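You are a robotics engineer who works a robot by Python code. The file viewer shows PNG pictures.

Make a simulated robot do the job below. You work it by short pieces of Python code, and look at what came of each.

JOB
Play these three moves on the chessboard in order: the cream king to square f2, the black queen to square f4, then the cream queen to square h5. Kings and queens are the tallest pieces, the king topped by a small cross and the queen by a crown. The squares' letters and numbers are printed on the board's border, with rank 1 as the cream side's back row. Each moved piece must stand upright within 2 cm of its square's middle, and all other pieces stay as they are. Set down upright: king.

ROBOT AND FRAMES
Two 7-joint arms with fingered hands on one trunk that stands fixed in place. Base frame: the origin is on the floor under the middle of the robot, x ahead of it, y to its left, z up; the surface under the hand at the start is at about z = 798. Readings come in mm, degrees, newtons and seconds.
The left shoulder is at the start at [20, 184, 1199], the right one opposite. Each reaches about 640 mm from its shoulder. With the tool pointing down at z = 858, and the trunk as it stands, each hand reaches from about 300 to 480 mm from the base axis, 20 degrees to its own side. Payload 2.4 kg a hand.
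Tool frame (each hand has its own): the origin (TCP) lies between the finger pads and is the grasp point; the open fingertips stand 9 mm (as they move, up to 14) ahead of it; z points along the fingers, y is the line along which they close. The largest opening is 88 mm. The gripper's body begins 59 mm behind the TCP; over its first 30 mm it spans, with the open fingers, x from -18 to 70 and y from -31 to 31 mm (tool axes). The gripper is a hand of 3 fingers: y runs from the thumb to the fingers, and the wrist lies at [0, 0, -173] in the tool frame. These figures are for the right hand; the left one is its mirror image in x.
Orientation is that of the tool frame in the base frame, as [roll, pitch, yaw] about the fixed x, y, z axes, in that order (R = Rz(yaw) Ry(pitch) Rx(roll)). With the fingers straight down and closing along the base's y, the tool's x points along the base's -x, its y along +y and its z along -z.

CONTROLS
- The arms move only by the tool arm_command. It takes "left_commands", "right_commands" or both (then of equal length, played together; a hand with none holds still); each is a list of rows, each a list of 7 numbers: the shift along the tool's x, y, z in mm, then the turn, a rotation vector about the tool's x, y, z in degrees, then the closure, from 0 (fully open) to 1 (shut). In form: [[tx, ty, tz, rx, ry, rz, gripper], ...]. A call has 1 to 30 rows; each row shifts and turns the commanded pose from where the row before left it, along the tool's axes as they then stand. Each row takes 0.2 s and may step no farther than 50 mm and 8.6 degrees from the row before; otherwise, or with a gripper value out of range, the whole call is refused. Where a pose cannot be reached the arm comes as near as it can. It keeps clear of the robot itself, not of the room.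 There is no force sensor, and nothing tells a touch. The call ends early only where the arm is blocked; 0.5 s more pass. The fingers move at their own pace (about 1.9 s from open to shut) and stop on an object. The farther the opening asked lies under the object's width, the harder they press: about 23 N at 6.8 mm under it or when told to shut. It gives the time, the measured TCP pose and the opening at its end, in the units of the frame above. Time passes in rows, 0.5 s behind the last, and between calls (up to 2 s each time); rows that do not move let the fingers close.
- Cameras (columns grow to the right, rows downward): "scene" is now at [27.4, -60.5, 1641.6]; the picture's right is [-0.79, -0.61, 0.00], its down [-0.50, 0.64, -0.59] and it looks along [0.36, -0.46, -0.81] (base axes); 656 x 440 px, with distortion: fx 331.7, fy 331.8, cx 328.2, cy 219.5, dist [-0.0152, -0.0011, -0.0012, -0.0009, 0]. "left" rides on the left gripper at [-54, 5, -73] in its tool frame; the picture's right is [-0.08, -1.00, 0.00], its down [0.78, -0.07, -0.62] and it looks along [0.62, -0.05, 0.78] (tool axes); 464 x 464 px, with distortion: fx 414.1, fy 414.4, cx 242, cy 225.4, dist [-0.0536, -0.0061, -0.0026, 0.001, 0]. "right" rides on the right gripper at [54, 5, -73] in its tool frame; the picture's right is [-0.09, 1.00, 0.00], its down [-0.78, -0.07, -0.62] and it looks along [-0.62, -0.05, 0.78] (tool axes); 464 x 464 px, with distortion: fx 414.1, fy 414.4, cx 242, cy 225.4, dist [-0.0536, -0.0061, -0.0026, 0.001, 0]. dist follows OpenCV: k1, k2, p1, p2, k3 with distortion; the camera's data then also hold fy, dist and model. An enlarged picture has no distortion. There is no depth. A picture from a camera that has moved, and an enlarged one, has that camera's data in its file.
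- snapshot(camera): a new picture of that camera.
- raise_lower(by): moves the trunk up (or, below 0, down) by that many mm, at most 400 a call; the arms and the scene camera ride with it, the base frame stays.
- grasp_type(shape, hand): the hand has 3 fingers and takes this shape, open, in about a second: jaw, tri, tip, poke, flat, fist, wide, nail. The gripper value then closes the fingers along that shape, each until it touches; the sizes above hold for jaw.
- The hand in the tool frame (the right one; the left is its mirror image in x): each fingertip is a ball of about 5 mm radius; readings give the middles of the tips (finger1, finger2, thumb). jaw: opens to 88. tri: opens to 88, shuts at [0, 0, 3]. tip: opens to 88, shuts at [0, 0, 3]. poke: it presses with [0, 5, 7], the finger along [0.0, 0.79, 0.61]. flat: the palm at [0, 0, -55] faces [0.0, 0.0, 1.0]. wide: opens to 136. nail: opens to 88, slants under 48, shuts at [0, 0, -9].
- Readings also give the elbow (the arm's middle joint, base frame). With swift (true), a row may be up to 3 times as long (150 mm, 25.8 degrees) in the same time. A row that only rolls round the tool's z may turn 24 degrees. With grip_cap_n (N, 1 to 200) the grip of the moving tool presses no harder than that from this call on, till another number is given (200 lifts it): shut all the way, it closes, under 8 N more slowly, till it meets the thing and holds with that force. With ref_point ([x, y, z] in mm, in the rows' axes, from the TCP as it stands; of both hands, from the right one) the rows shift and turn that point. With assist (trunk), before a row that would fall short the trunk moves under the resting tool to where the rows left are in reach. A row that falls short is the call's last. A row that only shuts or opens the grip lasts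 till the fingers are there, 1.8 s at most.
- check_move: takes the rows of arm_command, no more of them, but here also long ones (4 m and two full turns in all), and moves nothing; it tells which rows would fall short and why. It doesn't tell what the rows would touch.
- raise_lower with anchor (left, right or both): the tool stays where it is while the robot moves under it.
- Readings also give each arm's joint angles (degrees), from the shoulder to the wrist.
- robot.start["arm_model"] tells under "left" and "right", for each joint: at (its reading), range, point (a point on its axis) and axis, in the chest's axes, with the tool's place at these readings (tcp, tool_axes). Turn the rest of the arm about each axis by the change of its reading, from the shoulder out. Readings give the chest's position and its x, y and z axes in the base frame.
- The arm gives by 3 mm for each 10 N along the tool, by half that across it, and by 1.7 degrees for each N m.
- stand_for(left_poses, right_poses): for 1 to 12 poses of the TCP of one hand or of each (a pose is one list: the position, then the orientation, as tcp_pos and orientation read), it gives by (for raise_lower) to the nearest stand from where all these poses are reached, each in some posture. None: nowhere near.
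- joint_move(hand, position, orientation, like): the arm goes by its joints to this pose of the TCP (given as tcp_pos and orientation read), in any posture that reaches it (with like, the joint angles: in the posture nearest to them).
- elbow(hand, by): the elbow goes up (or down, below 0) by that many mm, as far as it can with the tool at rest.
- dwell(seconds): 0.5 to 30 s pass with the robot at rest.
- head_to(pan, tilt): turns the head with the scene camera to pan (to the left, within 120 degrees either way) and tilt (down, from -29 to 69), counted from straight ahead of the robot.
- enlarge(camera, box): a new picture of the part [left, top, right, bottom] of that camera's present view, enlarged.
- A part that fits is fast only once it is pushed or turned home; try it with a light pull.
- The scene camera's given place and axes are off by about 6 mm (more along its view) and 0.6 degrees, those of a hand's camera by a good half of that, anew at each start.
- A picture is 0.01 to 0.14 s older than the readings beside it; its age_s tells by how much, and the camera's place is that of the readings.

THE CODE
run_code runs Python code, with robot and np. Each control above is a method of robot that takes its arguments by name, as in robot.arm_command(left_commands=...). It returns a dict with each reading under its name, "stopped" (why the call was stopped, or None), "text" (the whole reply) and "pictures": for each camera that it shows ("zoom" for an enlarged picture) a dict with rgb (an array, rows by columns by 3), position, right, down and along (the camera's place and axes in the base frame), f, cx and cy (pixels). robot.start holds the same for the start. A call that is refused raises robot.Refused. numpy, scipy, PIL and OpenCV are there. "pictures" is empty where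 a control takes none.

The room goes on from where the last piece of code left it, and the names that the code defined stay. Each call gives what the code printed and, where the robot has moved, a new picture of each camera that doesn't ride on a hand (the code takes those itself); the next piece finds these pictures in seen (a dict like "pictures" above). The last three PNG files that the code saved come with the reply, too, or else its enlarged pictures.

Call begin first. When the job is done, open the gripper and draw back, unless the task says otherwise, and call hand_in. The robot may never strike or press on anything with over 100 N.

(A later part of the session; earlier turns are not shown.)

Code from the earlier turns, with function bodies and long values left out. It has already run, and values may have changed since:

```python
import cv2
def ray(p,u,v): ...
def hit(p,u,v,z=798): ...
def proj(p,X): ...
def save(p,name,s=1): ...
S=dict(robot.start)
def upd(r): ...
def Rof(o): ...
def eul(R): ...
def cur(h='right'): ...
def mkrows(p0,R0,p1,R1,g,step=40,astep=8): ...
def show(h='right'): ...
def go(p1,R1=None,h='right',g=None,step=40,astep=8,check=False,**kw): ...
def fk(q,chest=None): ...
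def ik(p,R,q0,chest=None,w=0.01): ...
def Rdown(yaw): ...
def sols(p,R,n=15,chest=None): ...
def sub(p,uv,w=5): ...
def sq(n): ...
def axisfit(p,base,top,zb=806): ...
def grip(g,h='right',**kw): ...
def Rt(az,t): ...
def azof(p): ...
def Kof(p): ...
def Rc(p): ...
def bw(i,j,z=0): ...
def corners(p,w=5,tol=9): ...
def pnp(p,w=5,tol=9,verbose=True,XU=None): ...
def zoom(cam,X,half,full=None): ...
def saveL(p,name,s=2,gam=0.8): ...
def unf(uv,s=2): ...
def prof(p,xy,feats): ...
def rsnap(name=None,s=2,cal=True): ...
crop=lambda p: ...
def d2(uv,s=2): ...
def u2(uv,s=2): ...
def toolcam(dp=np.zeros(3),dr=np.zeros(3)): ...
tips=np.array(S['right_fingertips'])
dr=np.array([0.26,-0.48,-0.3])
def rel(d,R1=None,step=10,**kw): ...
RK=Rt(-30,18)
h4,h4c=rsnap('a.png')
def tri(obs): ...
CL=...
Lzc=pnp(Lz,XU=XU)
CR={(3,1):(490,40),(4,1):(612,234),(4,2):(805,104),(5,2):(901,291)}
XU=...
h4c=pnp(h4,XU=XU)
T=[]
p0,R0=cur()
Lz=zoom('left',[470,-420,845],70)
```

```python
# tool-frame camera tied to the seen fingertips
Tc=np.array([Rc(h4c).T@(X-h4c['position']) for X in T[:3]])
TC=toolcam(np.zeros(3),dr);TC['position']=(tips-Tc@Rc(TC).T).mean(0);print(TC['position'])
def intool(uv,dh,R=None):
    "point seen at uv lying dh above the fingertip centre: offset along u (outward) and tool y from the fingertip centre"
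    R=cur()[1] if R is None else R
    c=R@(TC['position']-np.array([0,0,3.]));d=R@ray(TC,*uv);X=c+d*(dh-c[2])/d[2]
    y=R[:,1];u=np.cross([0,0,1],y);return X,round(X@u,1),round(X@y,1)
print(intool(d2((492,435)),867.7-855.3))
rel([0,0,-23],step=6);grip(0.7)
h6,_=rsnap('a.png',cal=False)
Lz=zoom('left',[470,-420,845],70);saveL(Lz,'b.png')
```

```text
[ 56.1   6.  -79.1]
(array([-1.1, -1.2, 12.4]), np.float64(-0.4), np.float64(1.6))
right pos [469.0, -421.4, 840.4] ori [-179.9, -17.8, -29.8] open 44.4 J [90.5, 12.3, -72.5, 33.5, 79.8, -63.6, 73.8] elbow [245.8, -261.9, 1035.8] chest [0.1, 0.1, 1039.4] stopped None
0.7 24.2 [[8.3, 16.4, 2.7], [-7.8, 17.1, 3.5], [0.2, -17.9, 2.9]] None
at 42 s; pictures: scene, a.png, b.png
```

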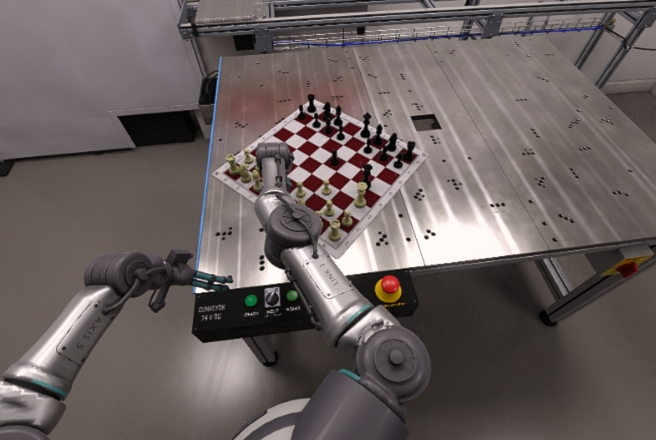

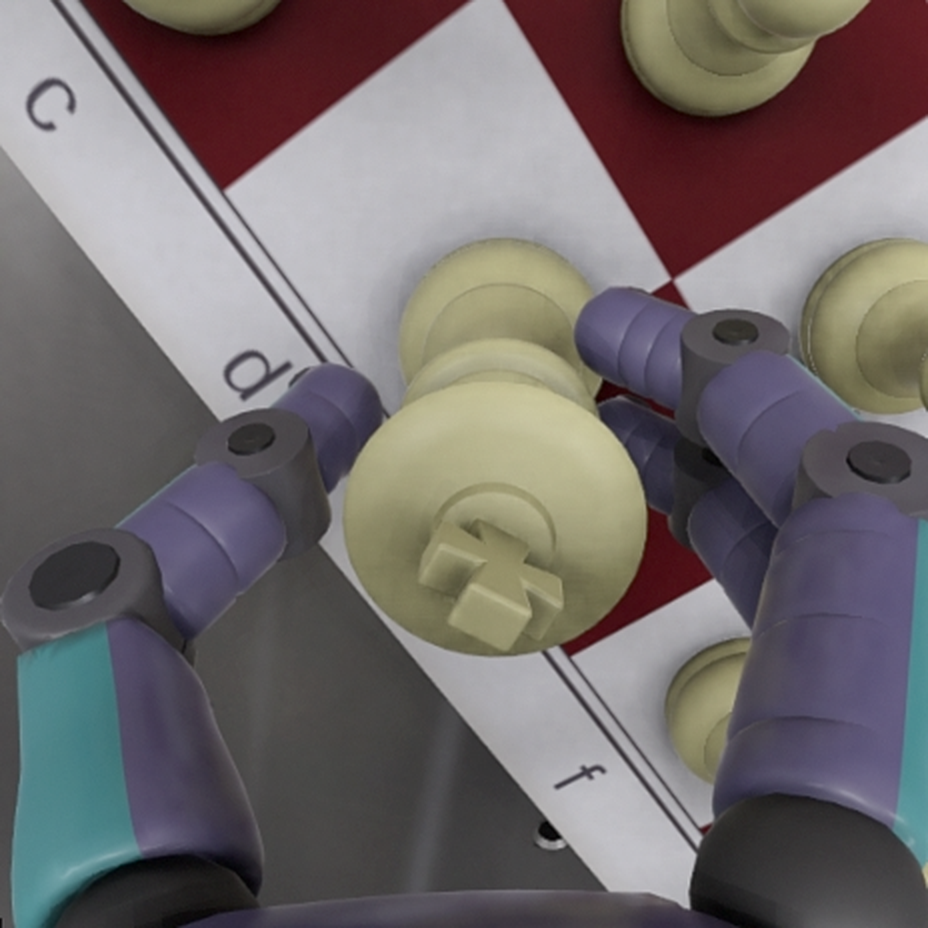

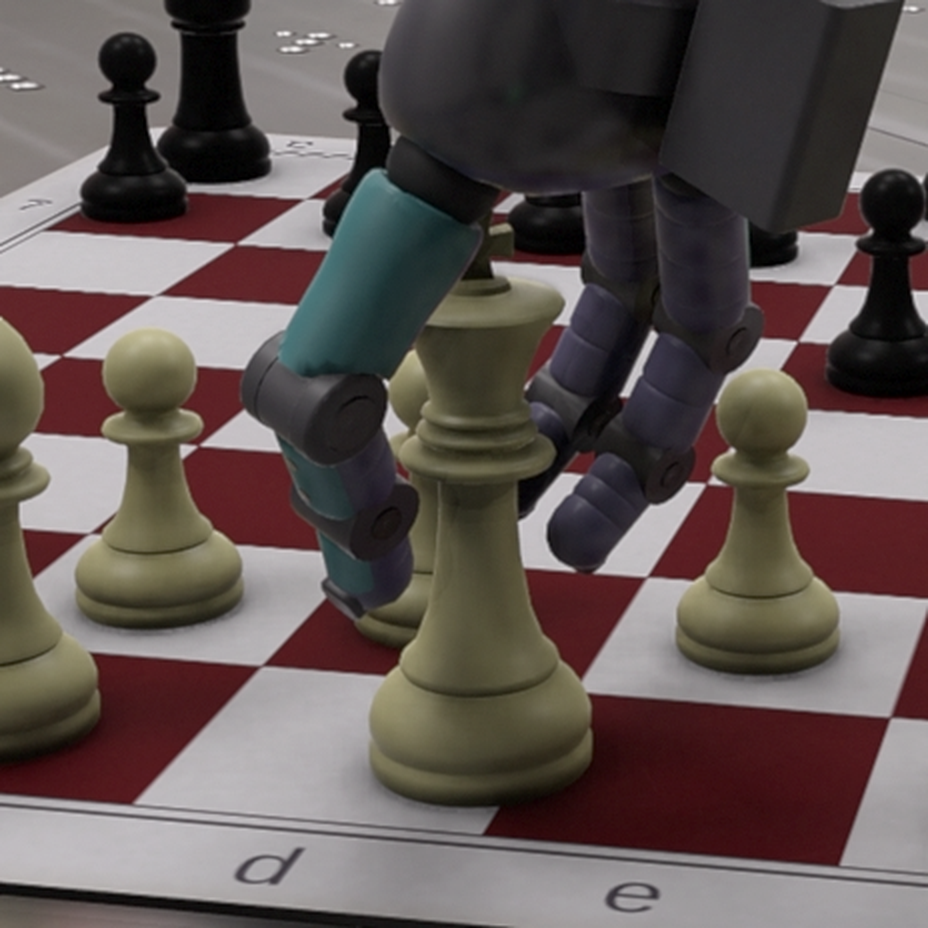

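```python
print(intool(d2((495,517)),867.7-832.5))
grip(1.0,grip_cap_n=5)
upd(robot.dwell(seconds=1));print(S['right_opening'],S['right_fingertips'])
h7,_=rsnap('a.png',cal=False)
Lz=zoom('left',[470,-420,845],70);saveL(Lz,'b.png')
```

```text
(array([-0.7, -2.5, 35.2]), np.float64(0.6), np.float64(2.5))
1.0 5.9 [[8.6, 7.8, 3.9], [-8.3, 9.1, 3.6], [0.0, -9.9, 2.4]] None
7.3 [[8.2, 8.2, 2.7], [-8.7, 9.4, 2.8], [0.0, -9.9, 2.4]]
at 44 s; pictures: scene, a.png, b.png
```

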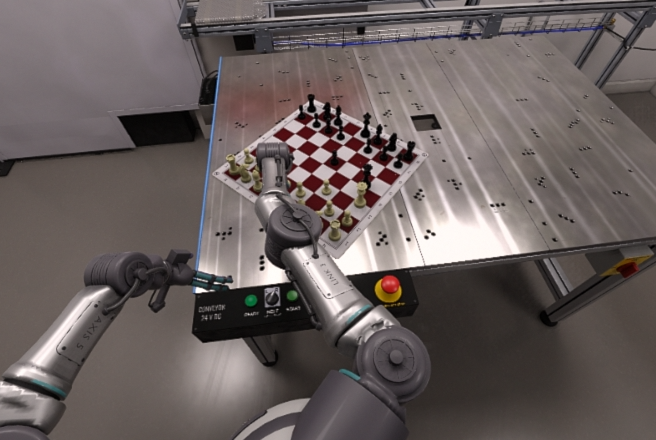

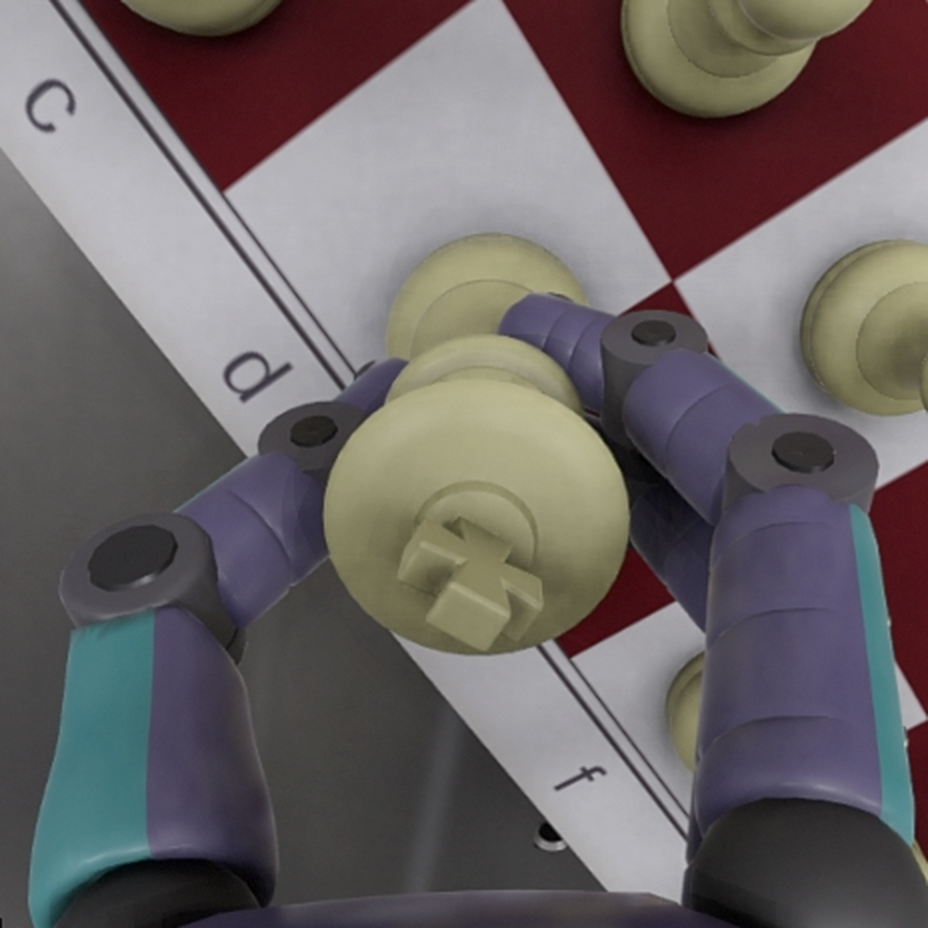

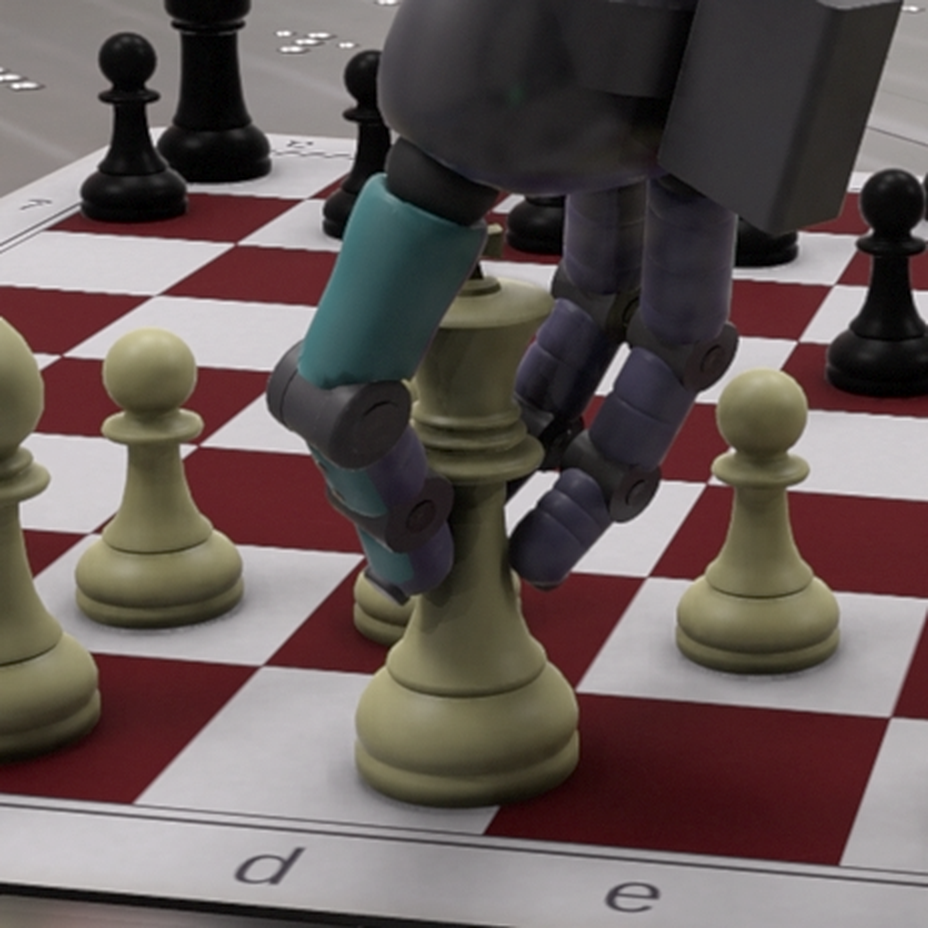

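```python
PK=cur()[0].copy();print(PK, h7['position'])
rel([0,0,15],step=4)
upd(robot.dwell(seconds=1));print(S['right_opening'],S['right_fingertips'])
h8,_=rsnap('a.png',cal=False)
Lz=zoom('left',[470,-420,850],70);saveL(Lz,'b.png')
```

```text
[ 469.1 -421.7  840.3] [ 491.5 -440.   925.5]
right pos [468.3, -421.8, 854.8] ori [-180.0, -17.8, -29.7] open 7.3 J [92.7, 11.6, -72.7, 35.2, 78.9, -65.0, 73.1] elbow [247.7, -258.0, 1045.7] chest [0.0, 0.1, 1039.4] stopped None
7.3 [[8.2, 8.2, 2.7], [-8.7, 9.4, 2.8], [-0.4, -8.8, 2.9]]
at 46 s; pictures: scene, a.png, b.png
```

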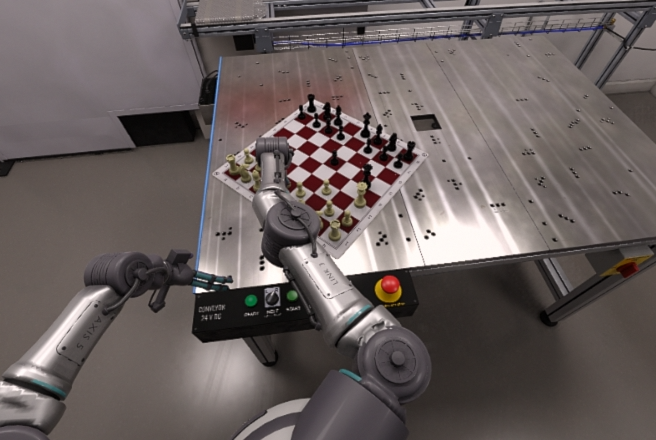

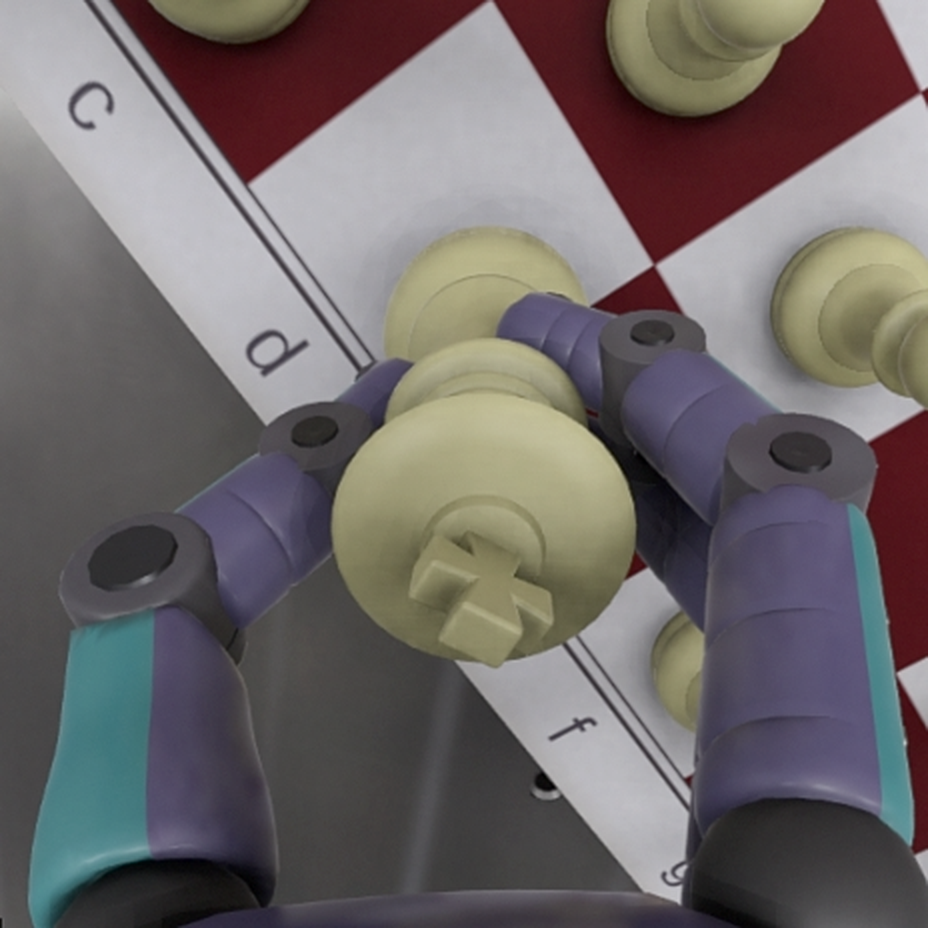

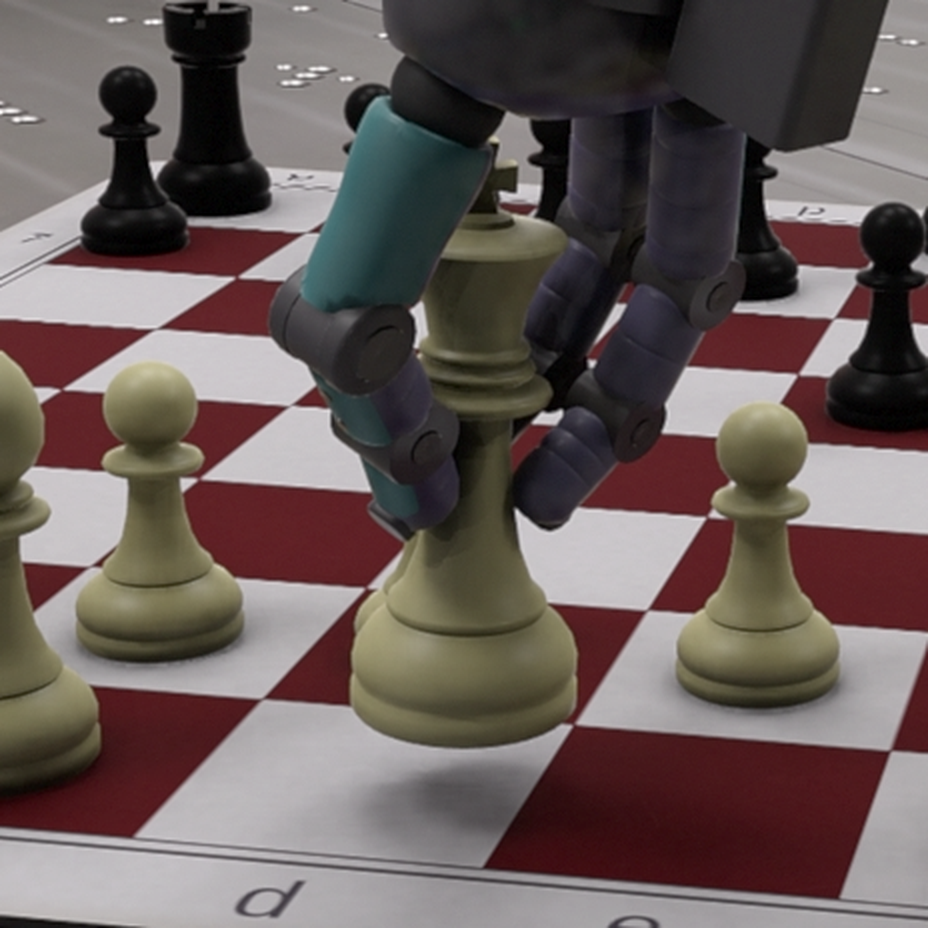

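```python
rel([0,0,62],step=10)
go([386,-475.3,917],Rt(-40,18),step=12,astep=2)
upd(robot.dwell(seconds=0.5));print(S['right_opening'])
h9,h9c=rsnap('a.png')
Lz=zoom('left',[390,-474,865],70);saveL(Lz,'b.png')
```

```text
right pos [466.7, -423.5, 915.5] ori [180.0, -17.8, -29.8] open 7.3 J [98.8, 12.5, -79.4, 32.4, 79.4, -73.4, 75.0] elbow [248.7, -261.0, 1068.6] chest [0.1, -0.5, 1040.8] stopped None
right pos [384.5, -475.0, 917.9] ori [-179.8, -18.2, -40.2] open 6.4 J [104.4, 7.1, -79.7, 65.8, 81.9, -69.6, 57.2] elbow [247.9, -240.0, 1090.3] chest [-0.5, -0.3, 1038.4] stopped None
6.4
n 5 dpos [4.  0.2 2.8] drot [0.33, -0.64, -0.43] err med 0.13 max 0.16
at 50 s; pictures: scene, a.png, b.png
```

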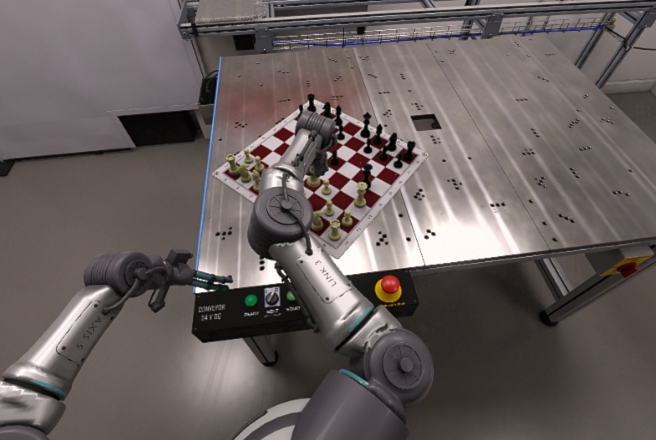

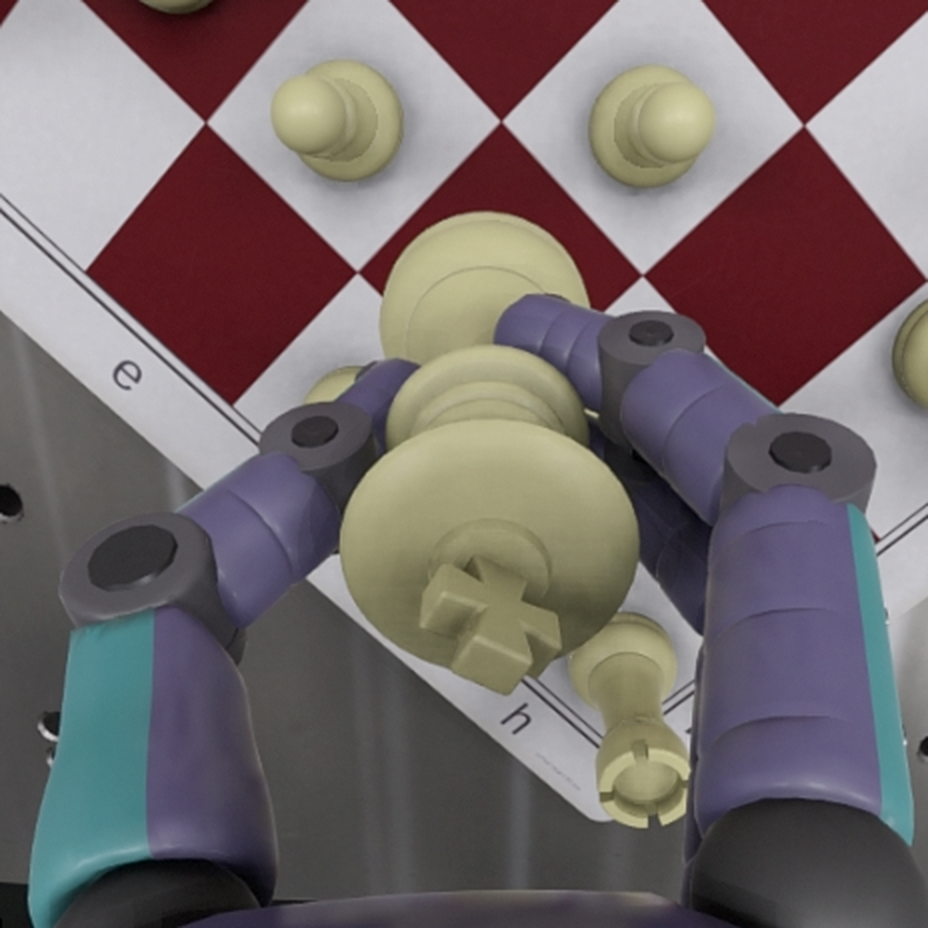

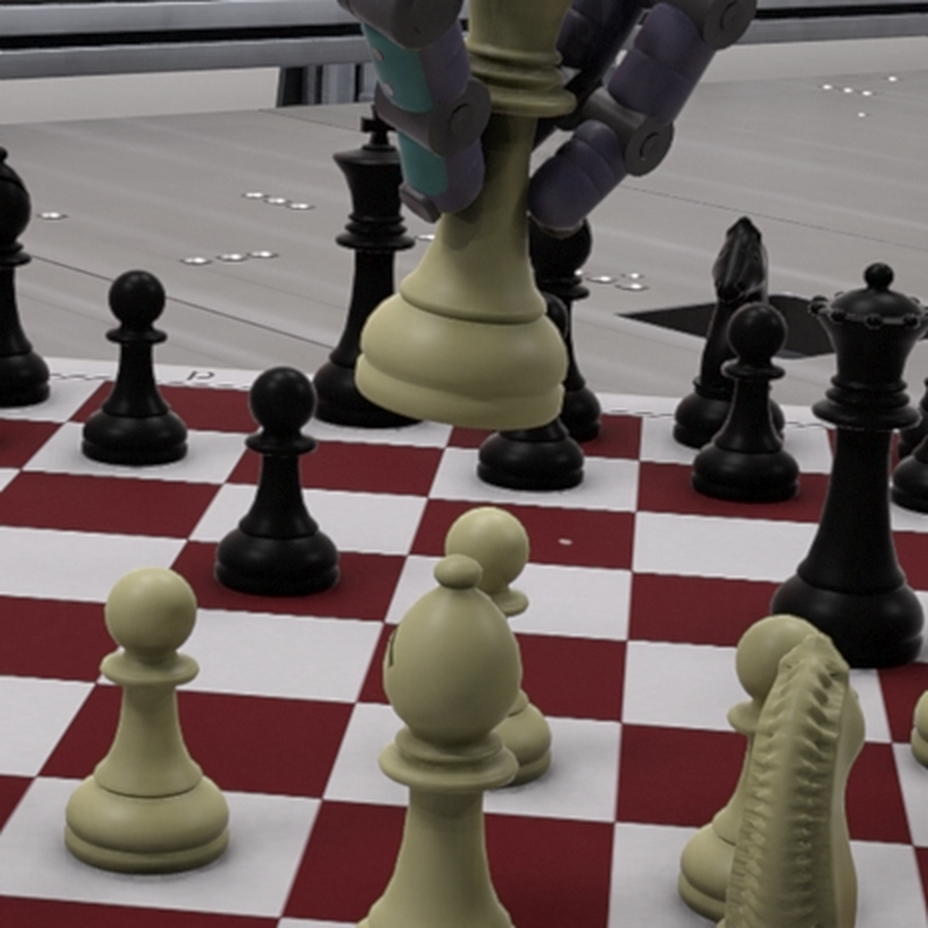

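```python
go([387.5,-474.5,905],Rt(-40,11),step=6,astep=3)
rel([0,0,-58],step=10)
h10,_=rsnap('a.png',cal=False)
Lz=zoom('left',[390,-474,840],60);saveL(Lz,'b.png')
print(S['right_opening'])
```

```text
right pos [390.2, -473.7, 904.7] ori [179.8, -10.9, -40.1] open 6.4 J [101.4, 13.7, -79.4, 51.0, 77.1, -76.6, 66.4] elbow [241.3, -266.9, 1081.1] chest [-0.4, -0.2, 1038.4] stopped None
right pos [389.9, -473.5, 846.0] ori [179.8, -11.0, -40.1] open 5.0 J [95.1, 13.8, -73.5, 52.3, 79.6, -69.0, 64.9] elbow [246.1, -265.5, 1055.0] chest [-0.5, -0.2, 1038.4] stopped None
5.0
at 53 s; pictures: scene, a.png, b.png
```

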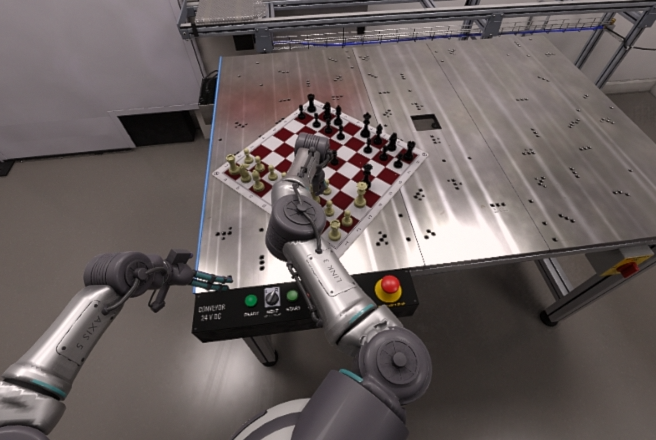

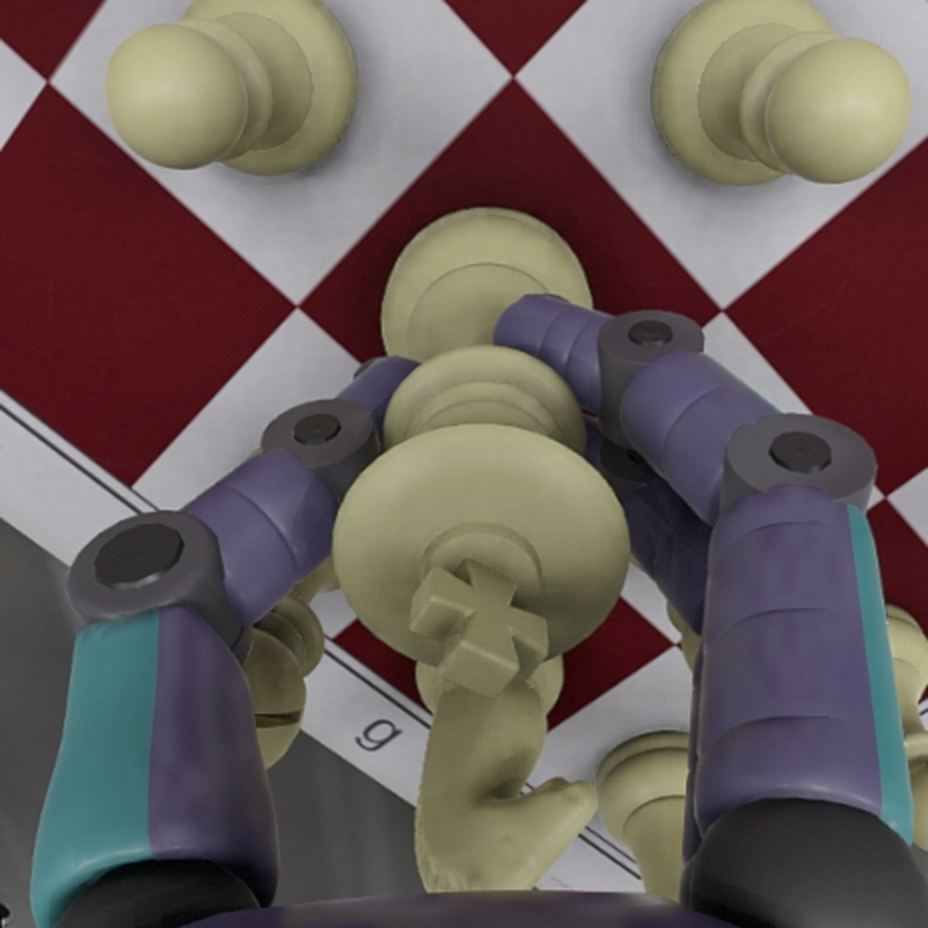

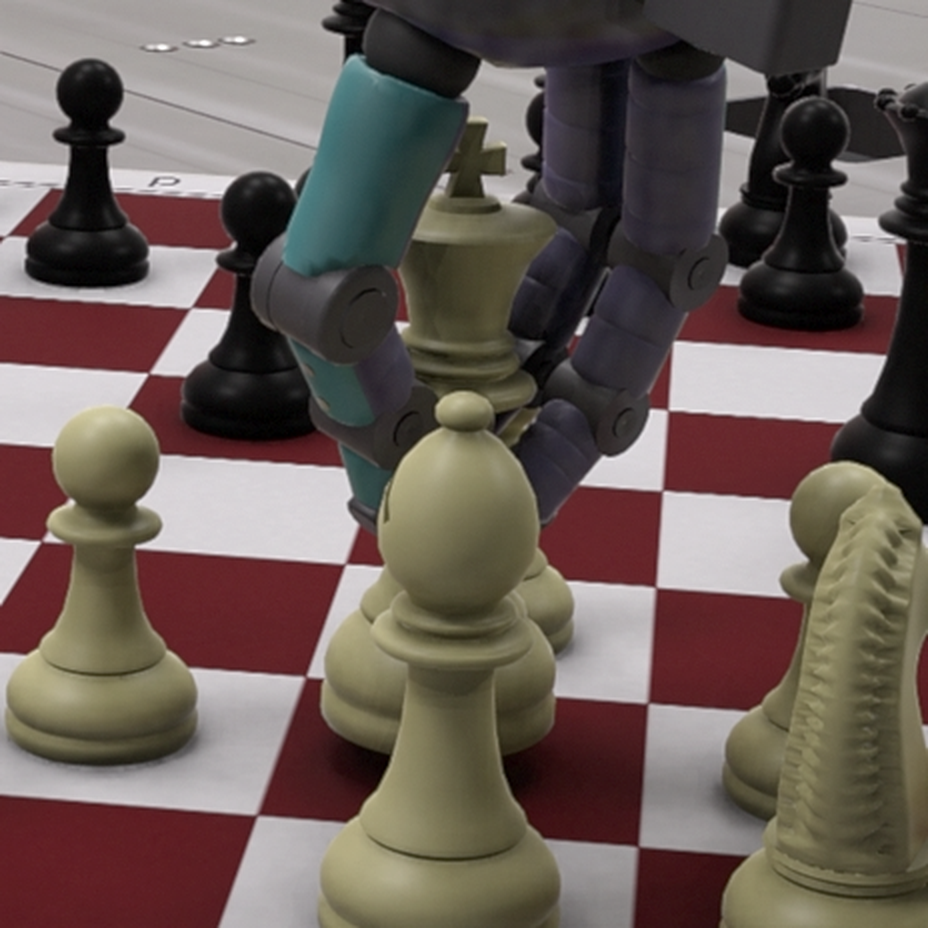

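```python
rel([-2,-2.3,-1.5],step=3)
rel([0,0,-4.5],step=1.5)
h11,_=rsnap('a.png',cal=False)
Lz=zoom('left',[390,-474,840],60);saveL(Lz,'b.png')
```

```text
right pos [386.4, -476.3, 845.9] ori [179.8, -11.0, -40.1] open 5.0 J [95.0, 14.6, -73.3, 51.8, 79.5, -68.9, 64.6] elbow [244.7, -268.6, 1052.6] chest [-0.5, -0.3, 1038.4] stopped None
right pos [388.8, -476.9, 840.9] ori [179.8, -11.0, -40.1] open 5.0 J [94.3, 14.8, -72.8, 51.4, 79.7, -68.3, 64.8] elbow [243.9, -270.0, 1047.4] chest [-0.5, -0.2, 1038.4] stopped None
at 55 s; pictures: scene, a.png, b.png
```

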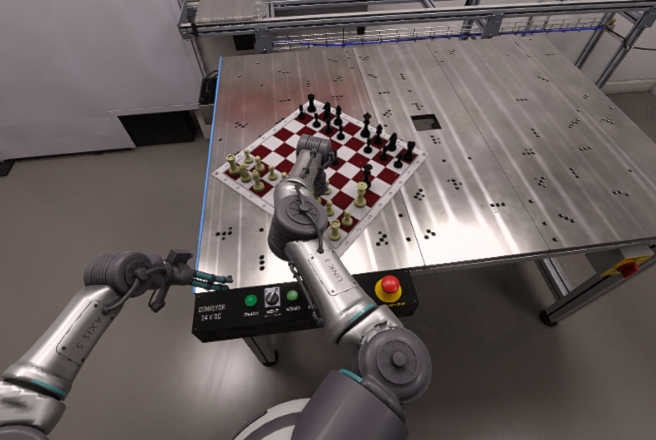

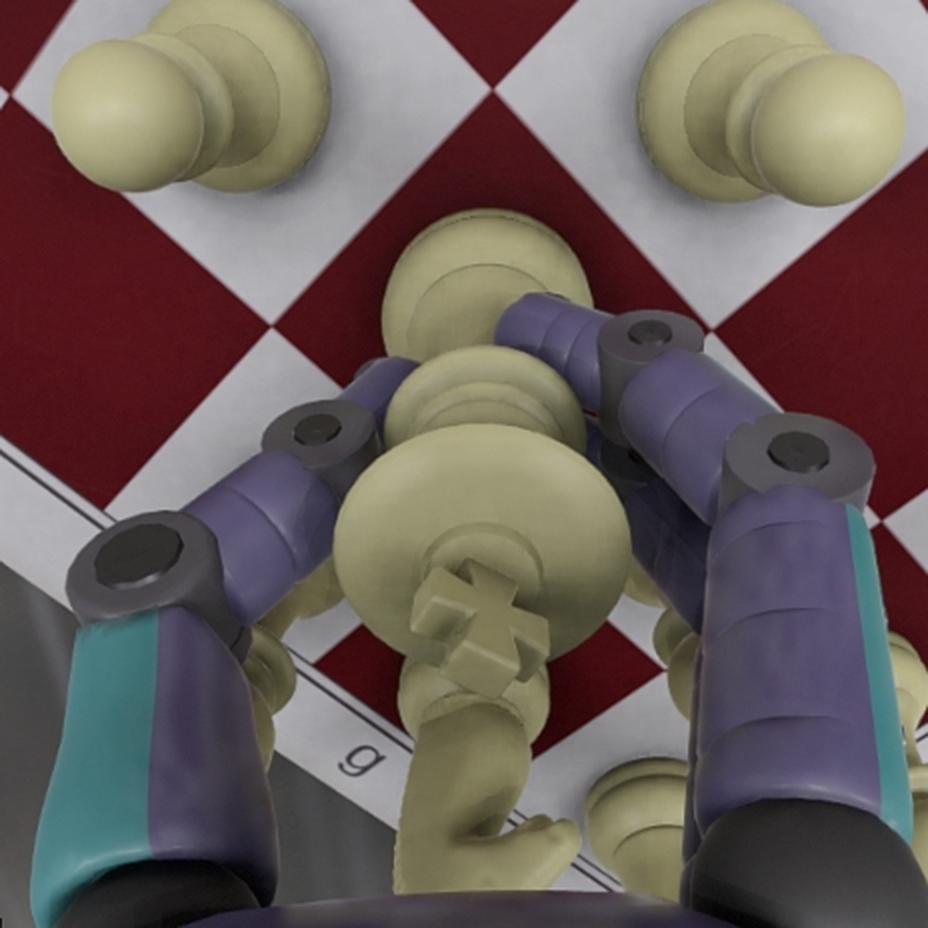

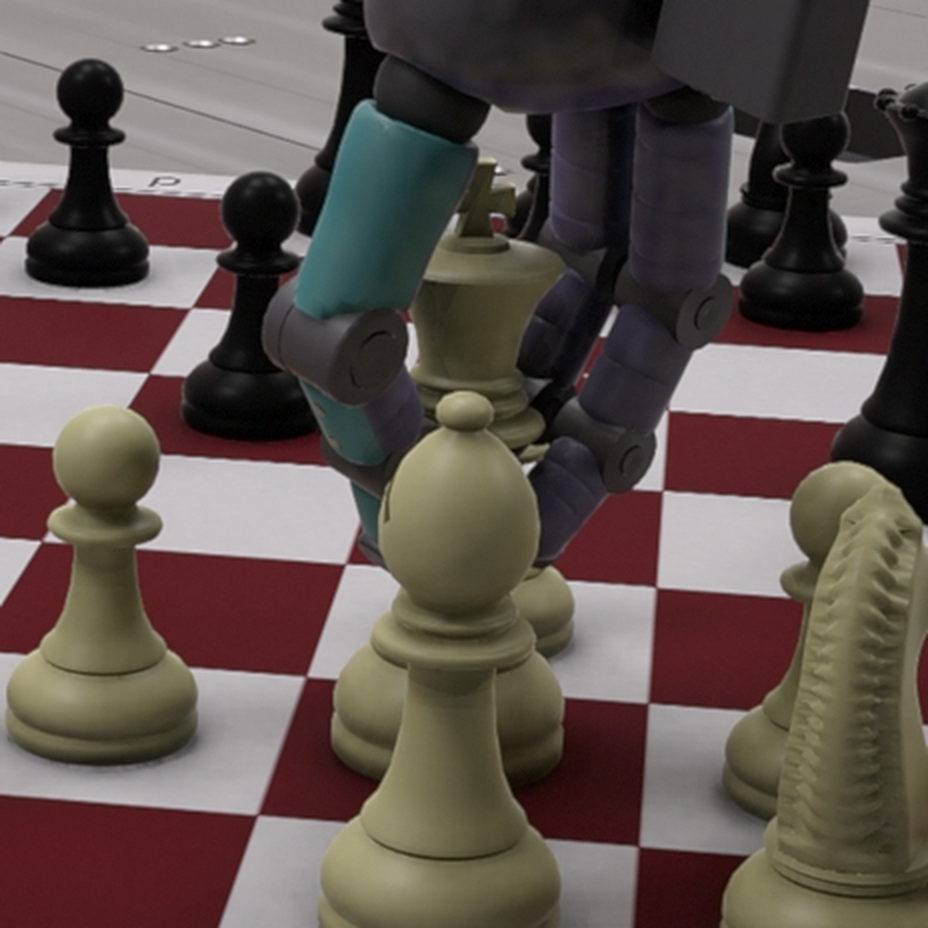

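```python
def shift(a,b,box):
    l,t,r,bt=box
    ga=cv2.cvtColor(a['rgb'],cv2.COLOR_RGB2GRAY).astype(np.float32)[t:bt,l:r];gb=cv2.cvtColor(b['rgb'],cv2.COLOR_RGB2GRAY).astype(np.float32)[t:bt,l:r]
    M=np.eye(2,3,dtype=np.float32);cv2.findTransformECC(ga,gb,M,cv2.MOTION_TRANSLATION,(3,100,1e-5));return np.round(M[:,2],2).tolist()
rel([0,0,-1.3],step=1)
h12,_=rsnap('a.png',cal=False)
Lz2=zoom('left',[390,-474,840],60);saveL(Lz2,'b.png')
fb=lambda l,t,r,b:(464-r//2,464-b//2,464-l//2,464-t//2)
print('hand',shift(Lz,Lz2,fb(290,290,400,390)),'king top',shift(Lz,Lz2,fb(470,225,545,300)),'king base',shift(Lz,Lz2,fb(325,660,375,780)))
print('in hand',shift(h11,h12,(200,255,285,340)))
```

```text
right pos [389.1, -474.9, 841.4] ori [179.8, -11.0, -40.1] open 5.0 J [94.2, 14.8, -72.8, 51.0, 79.6, -68.3, 65.2] elbow [242.5, -269.5, 1048.4] chest [-0.5, -0.2, 1038.4] stopped None
hand [4.630000114440918, -1.059999942779541] king top [3.9800000190734863, -0.949999988079071] king base [3.9200000762939453, -0.4300000071525574]
in hand [-1.090000033378601, 1.0700000524520874]
at 55 s; pictures: scene, a.png, b.png
```

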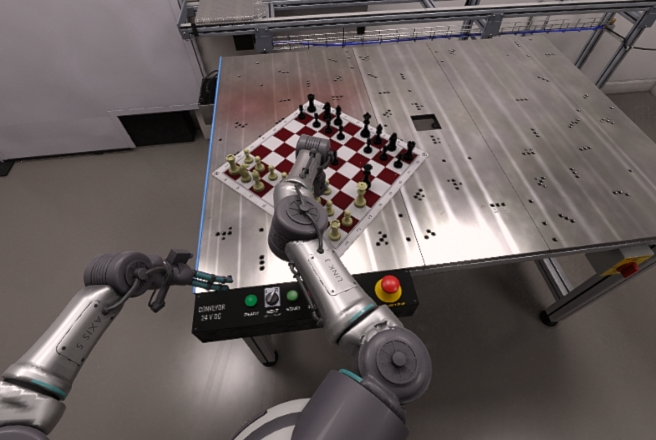

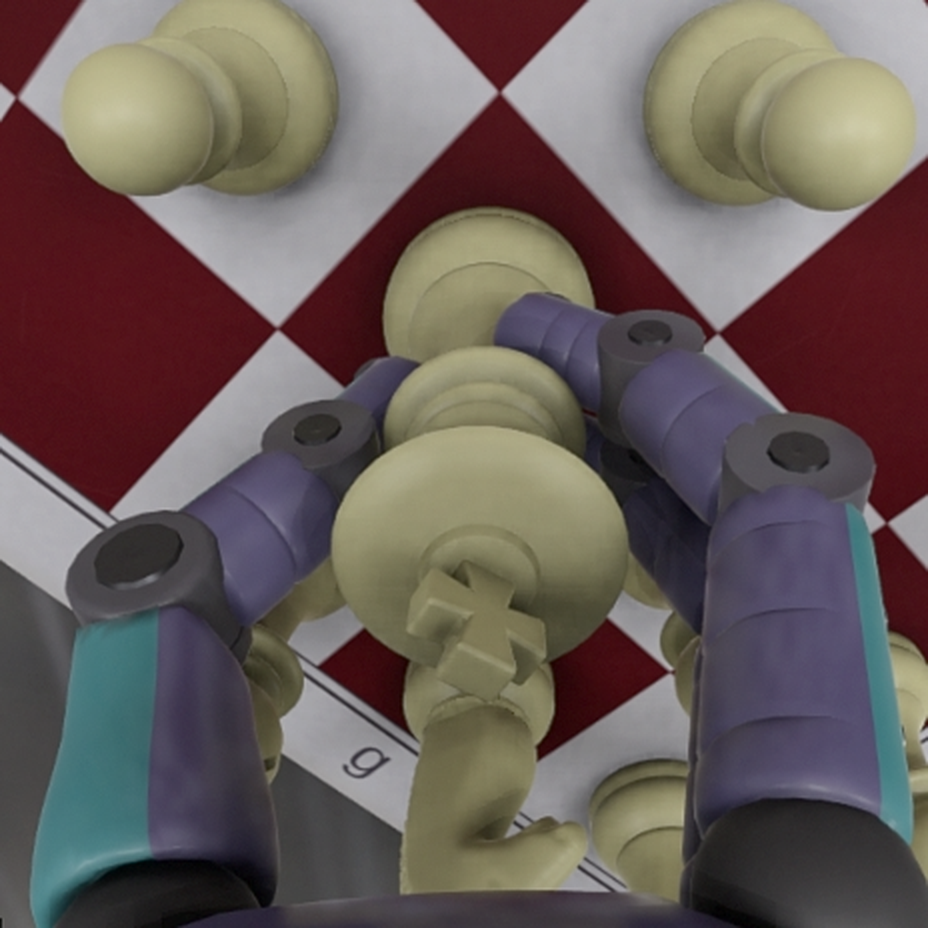

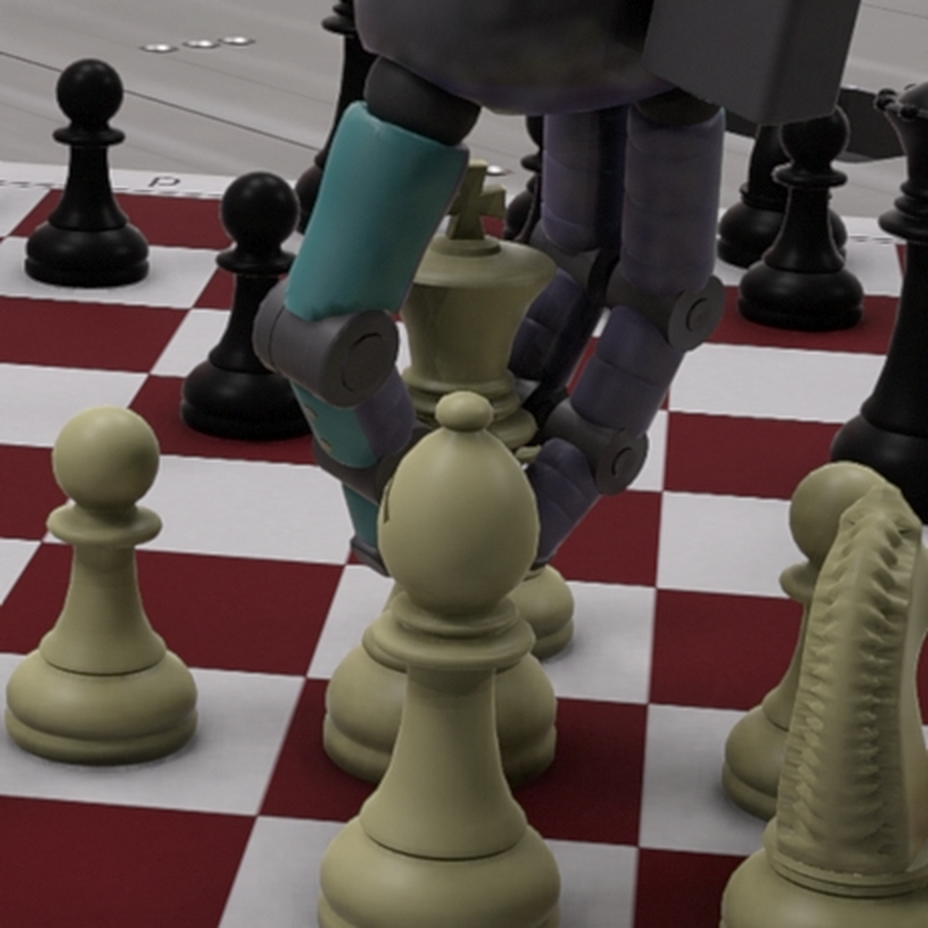

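```python
grip(0.78);grip(0.55)
h13,_=rsnap('a.png',cal=False)
Lz2=zoom('left',[390,-474,840],60);saveL(Lz2,'b.png')
```

```text
0.78 20.0 [[7.9, 14.9, 3.5], [-7.9, 14.9, 3.0], [0.4, -15.6, 2.9]] None
0.55 38.9 [[8.5, 25.5, 4.7], [-8.6, 23.7, 2.6], [0.3, -26.7, 3.8]] None
at 57 s; pictures: scene, a.png, b.png
```

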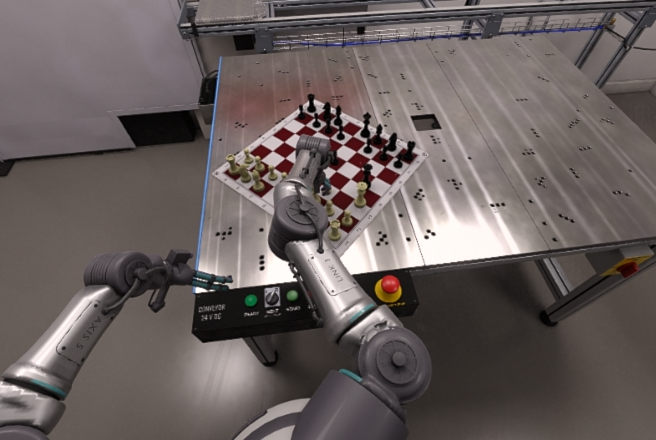

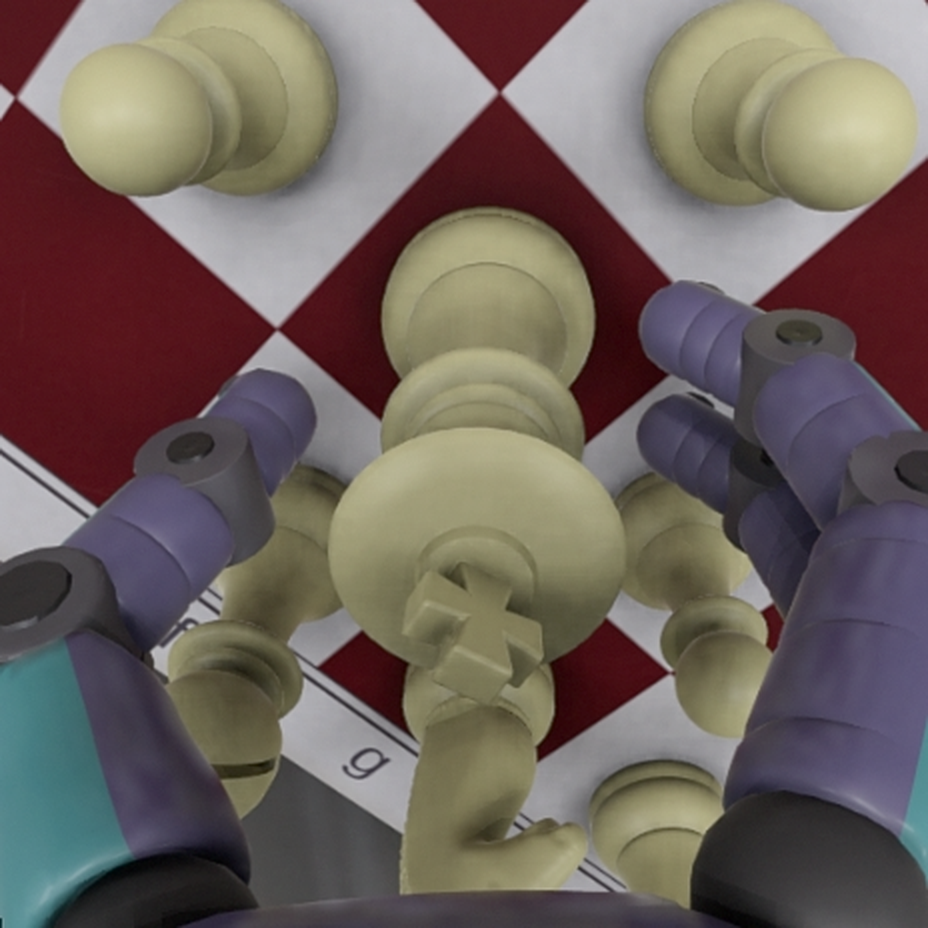

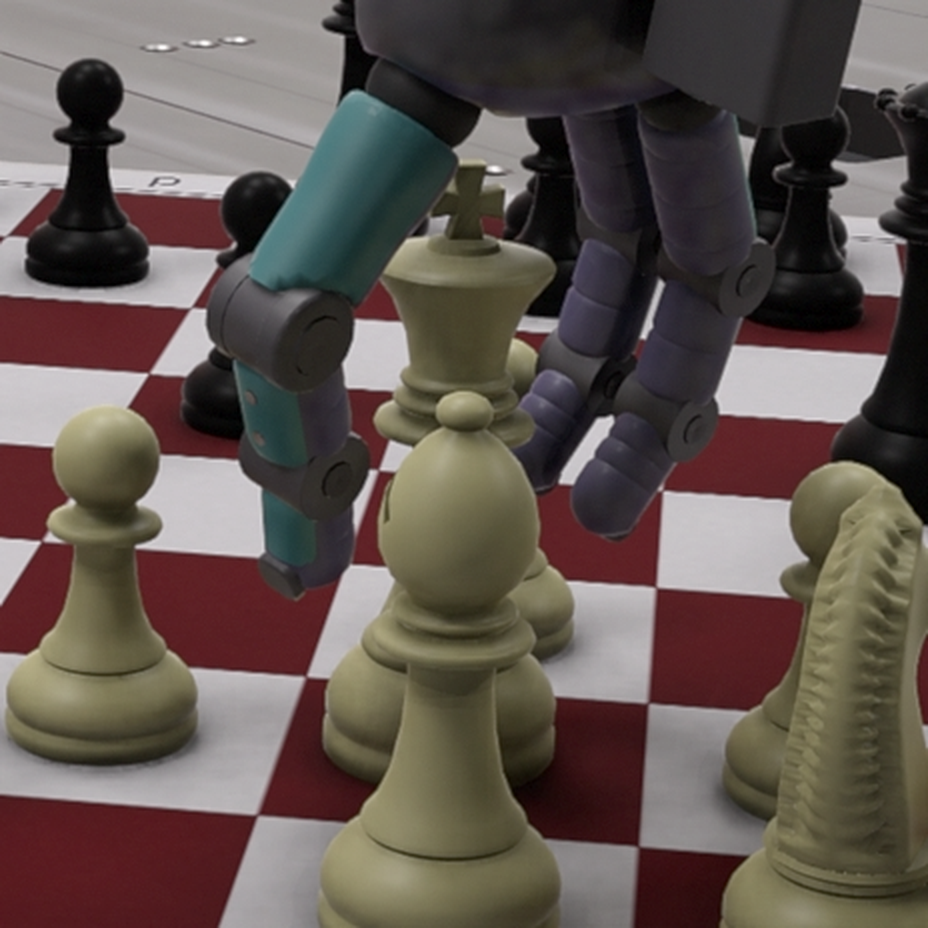

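```python
rel([0,0,70],step=10)
go([385,-470,960],step=15)
go([385,-470,960],Rt(0,12),astep=5)
upd(robot.dwell(seconds=0.5))
pA,RA=cur()
LA=zoom('left',pA+[0,0,55],110);saveL(LA,'a.png',gam=0.6)
go([385,-470,960],Rt(-75,12),astep=6)
upd(robot.dwell(seconds=0.5))
pB,RB=cur()
LB=zoom('left',pB+[0,0,55],110);saveL(LB,'b.png',gam=0.6)
```

```text
right pos [389.1, -476.4, 909.2] ori [179.8, -11.0, -40.1] open 39.3 J [102.7, 14.5, -79.0, 50.1, 75.6, -76.9, 66.5] elbow [240.5, -268.1, 1081.5] chest [-0.6, 0.7, 1037.5] stopped None
right pos [385.0, -469.5, 960.8] ori [179.8, -11.0, -40.1] open 39.3 J [109.6, 13.4, -81.7, 49.3, 71.2, -82.5, 68.0] elbow [233.7, -265.8, 1112.3] chest [-0.6, 0.6, 1037.5] stopped None
right pos [384.4, -469.9, 960.0] ori [-179.9, -11.8, 0.3] open 39.3 J [112.0, 19.0, -76.6, 45.5, 71.5, -85.3, 27.1] elbow [224.0, -286.0, 1111.3] chest [-0.0, -0.4, 1038.3] stopped None
right pos [384.7, -470.4, 959.7] ori [-179.8, -12.2, -75.1] open 39.3 J [106.8, 12.2, -85.2, 46.4, 69.1, -83.5, 106.5] elbow [239.8, -259.8, 1102.9] chest [1.6, -0.9, 1037.2] stopped None
at 67 s; pictures: scene, a.png, b.png
```

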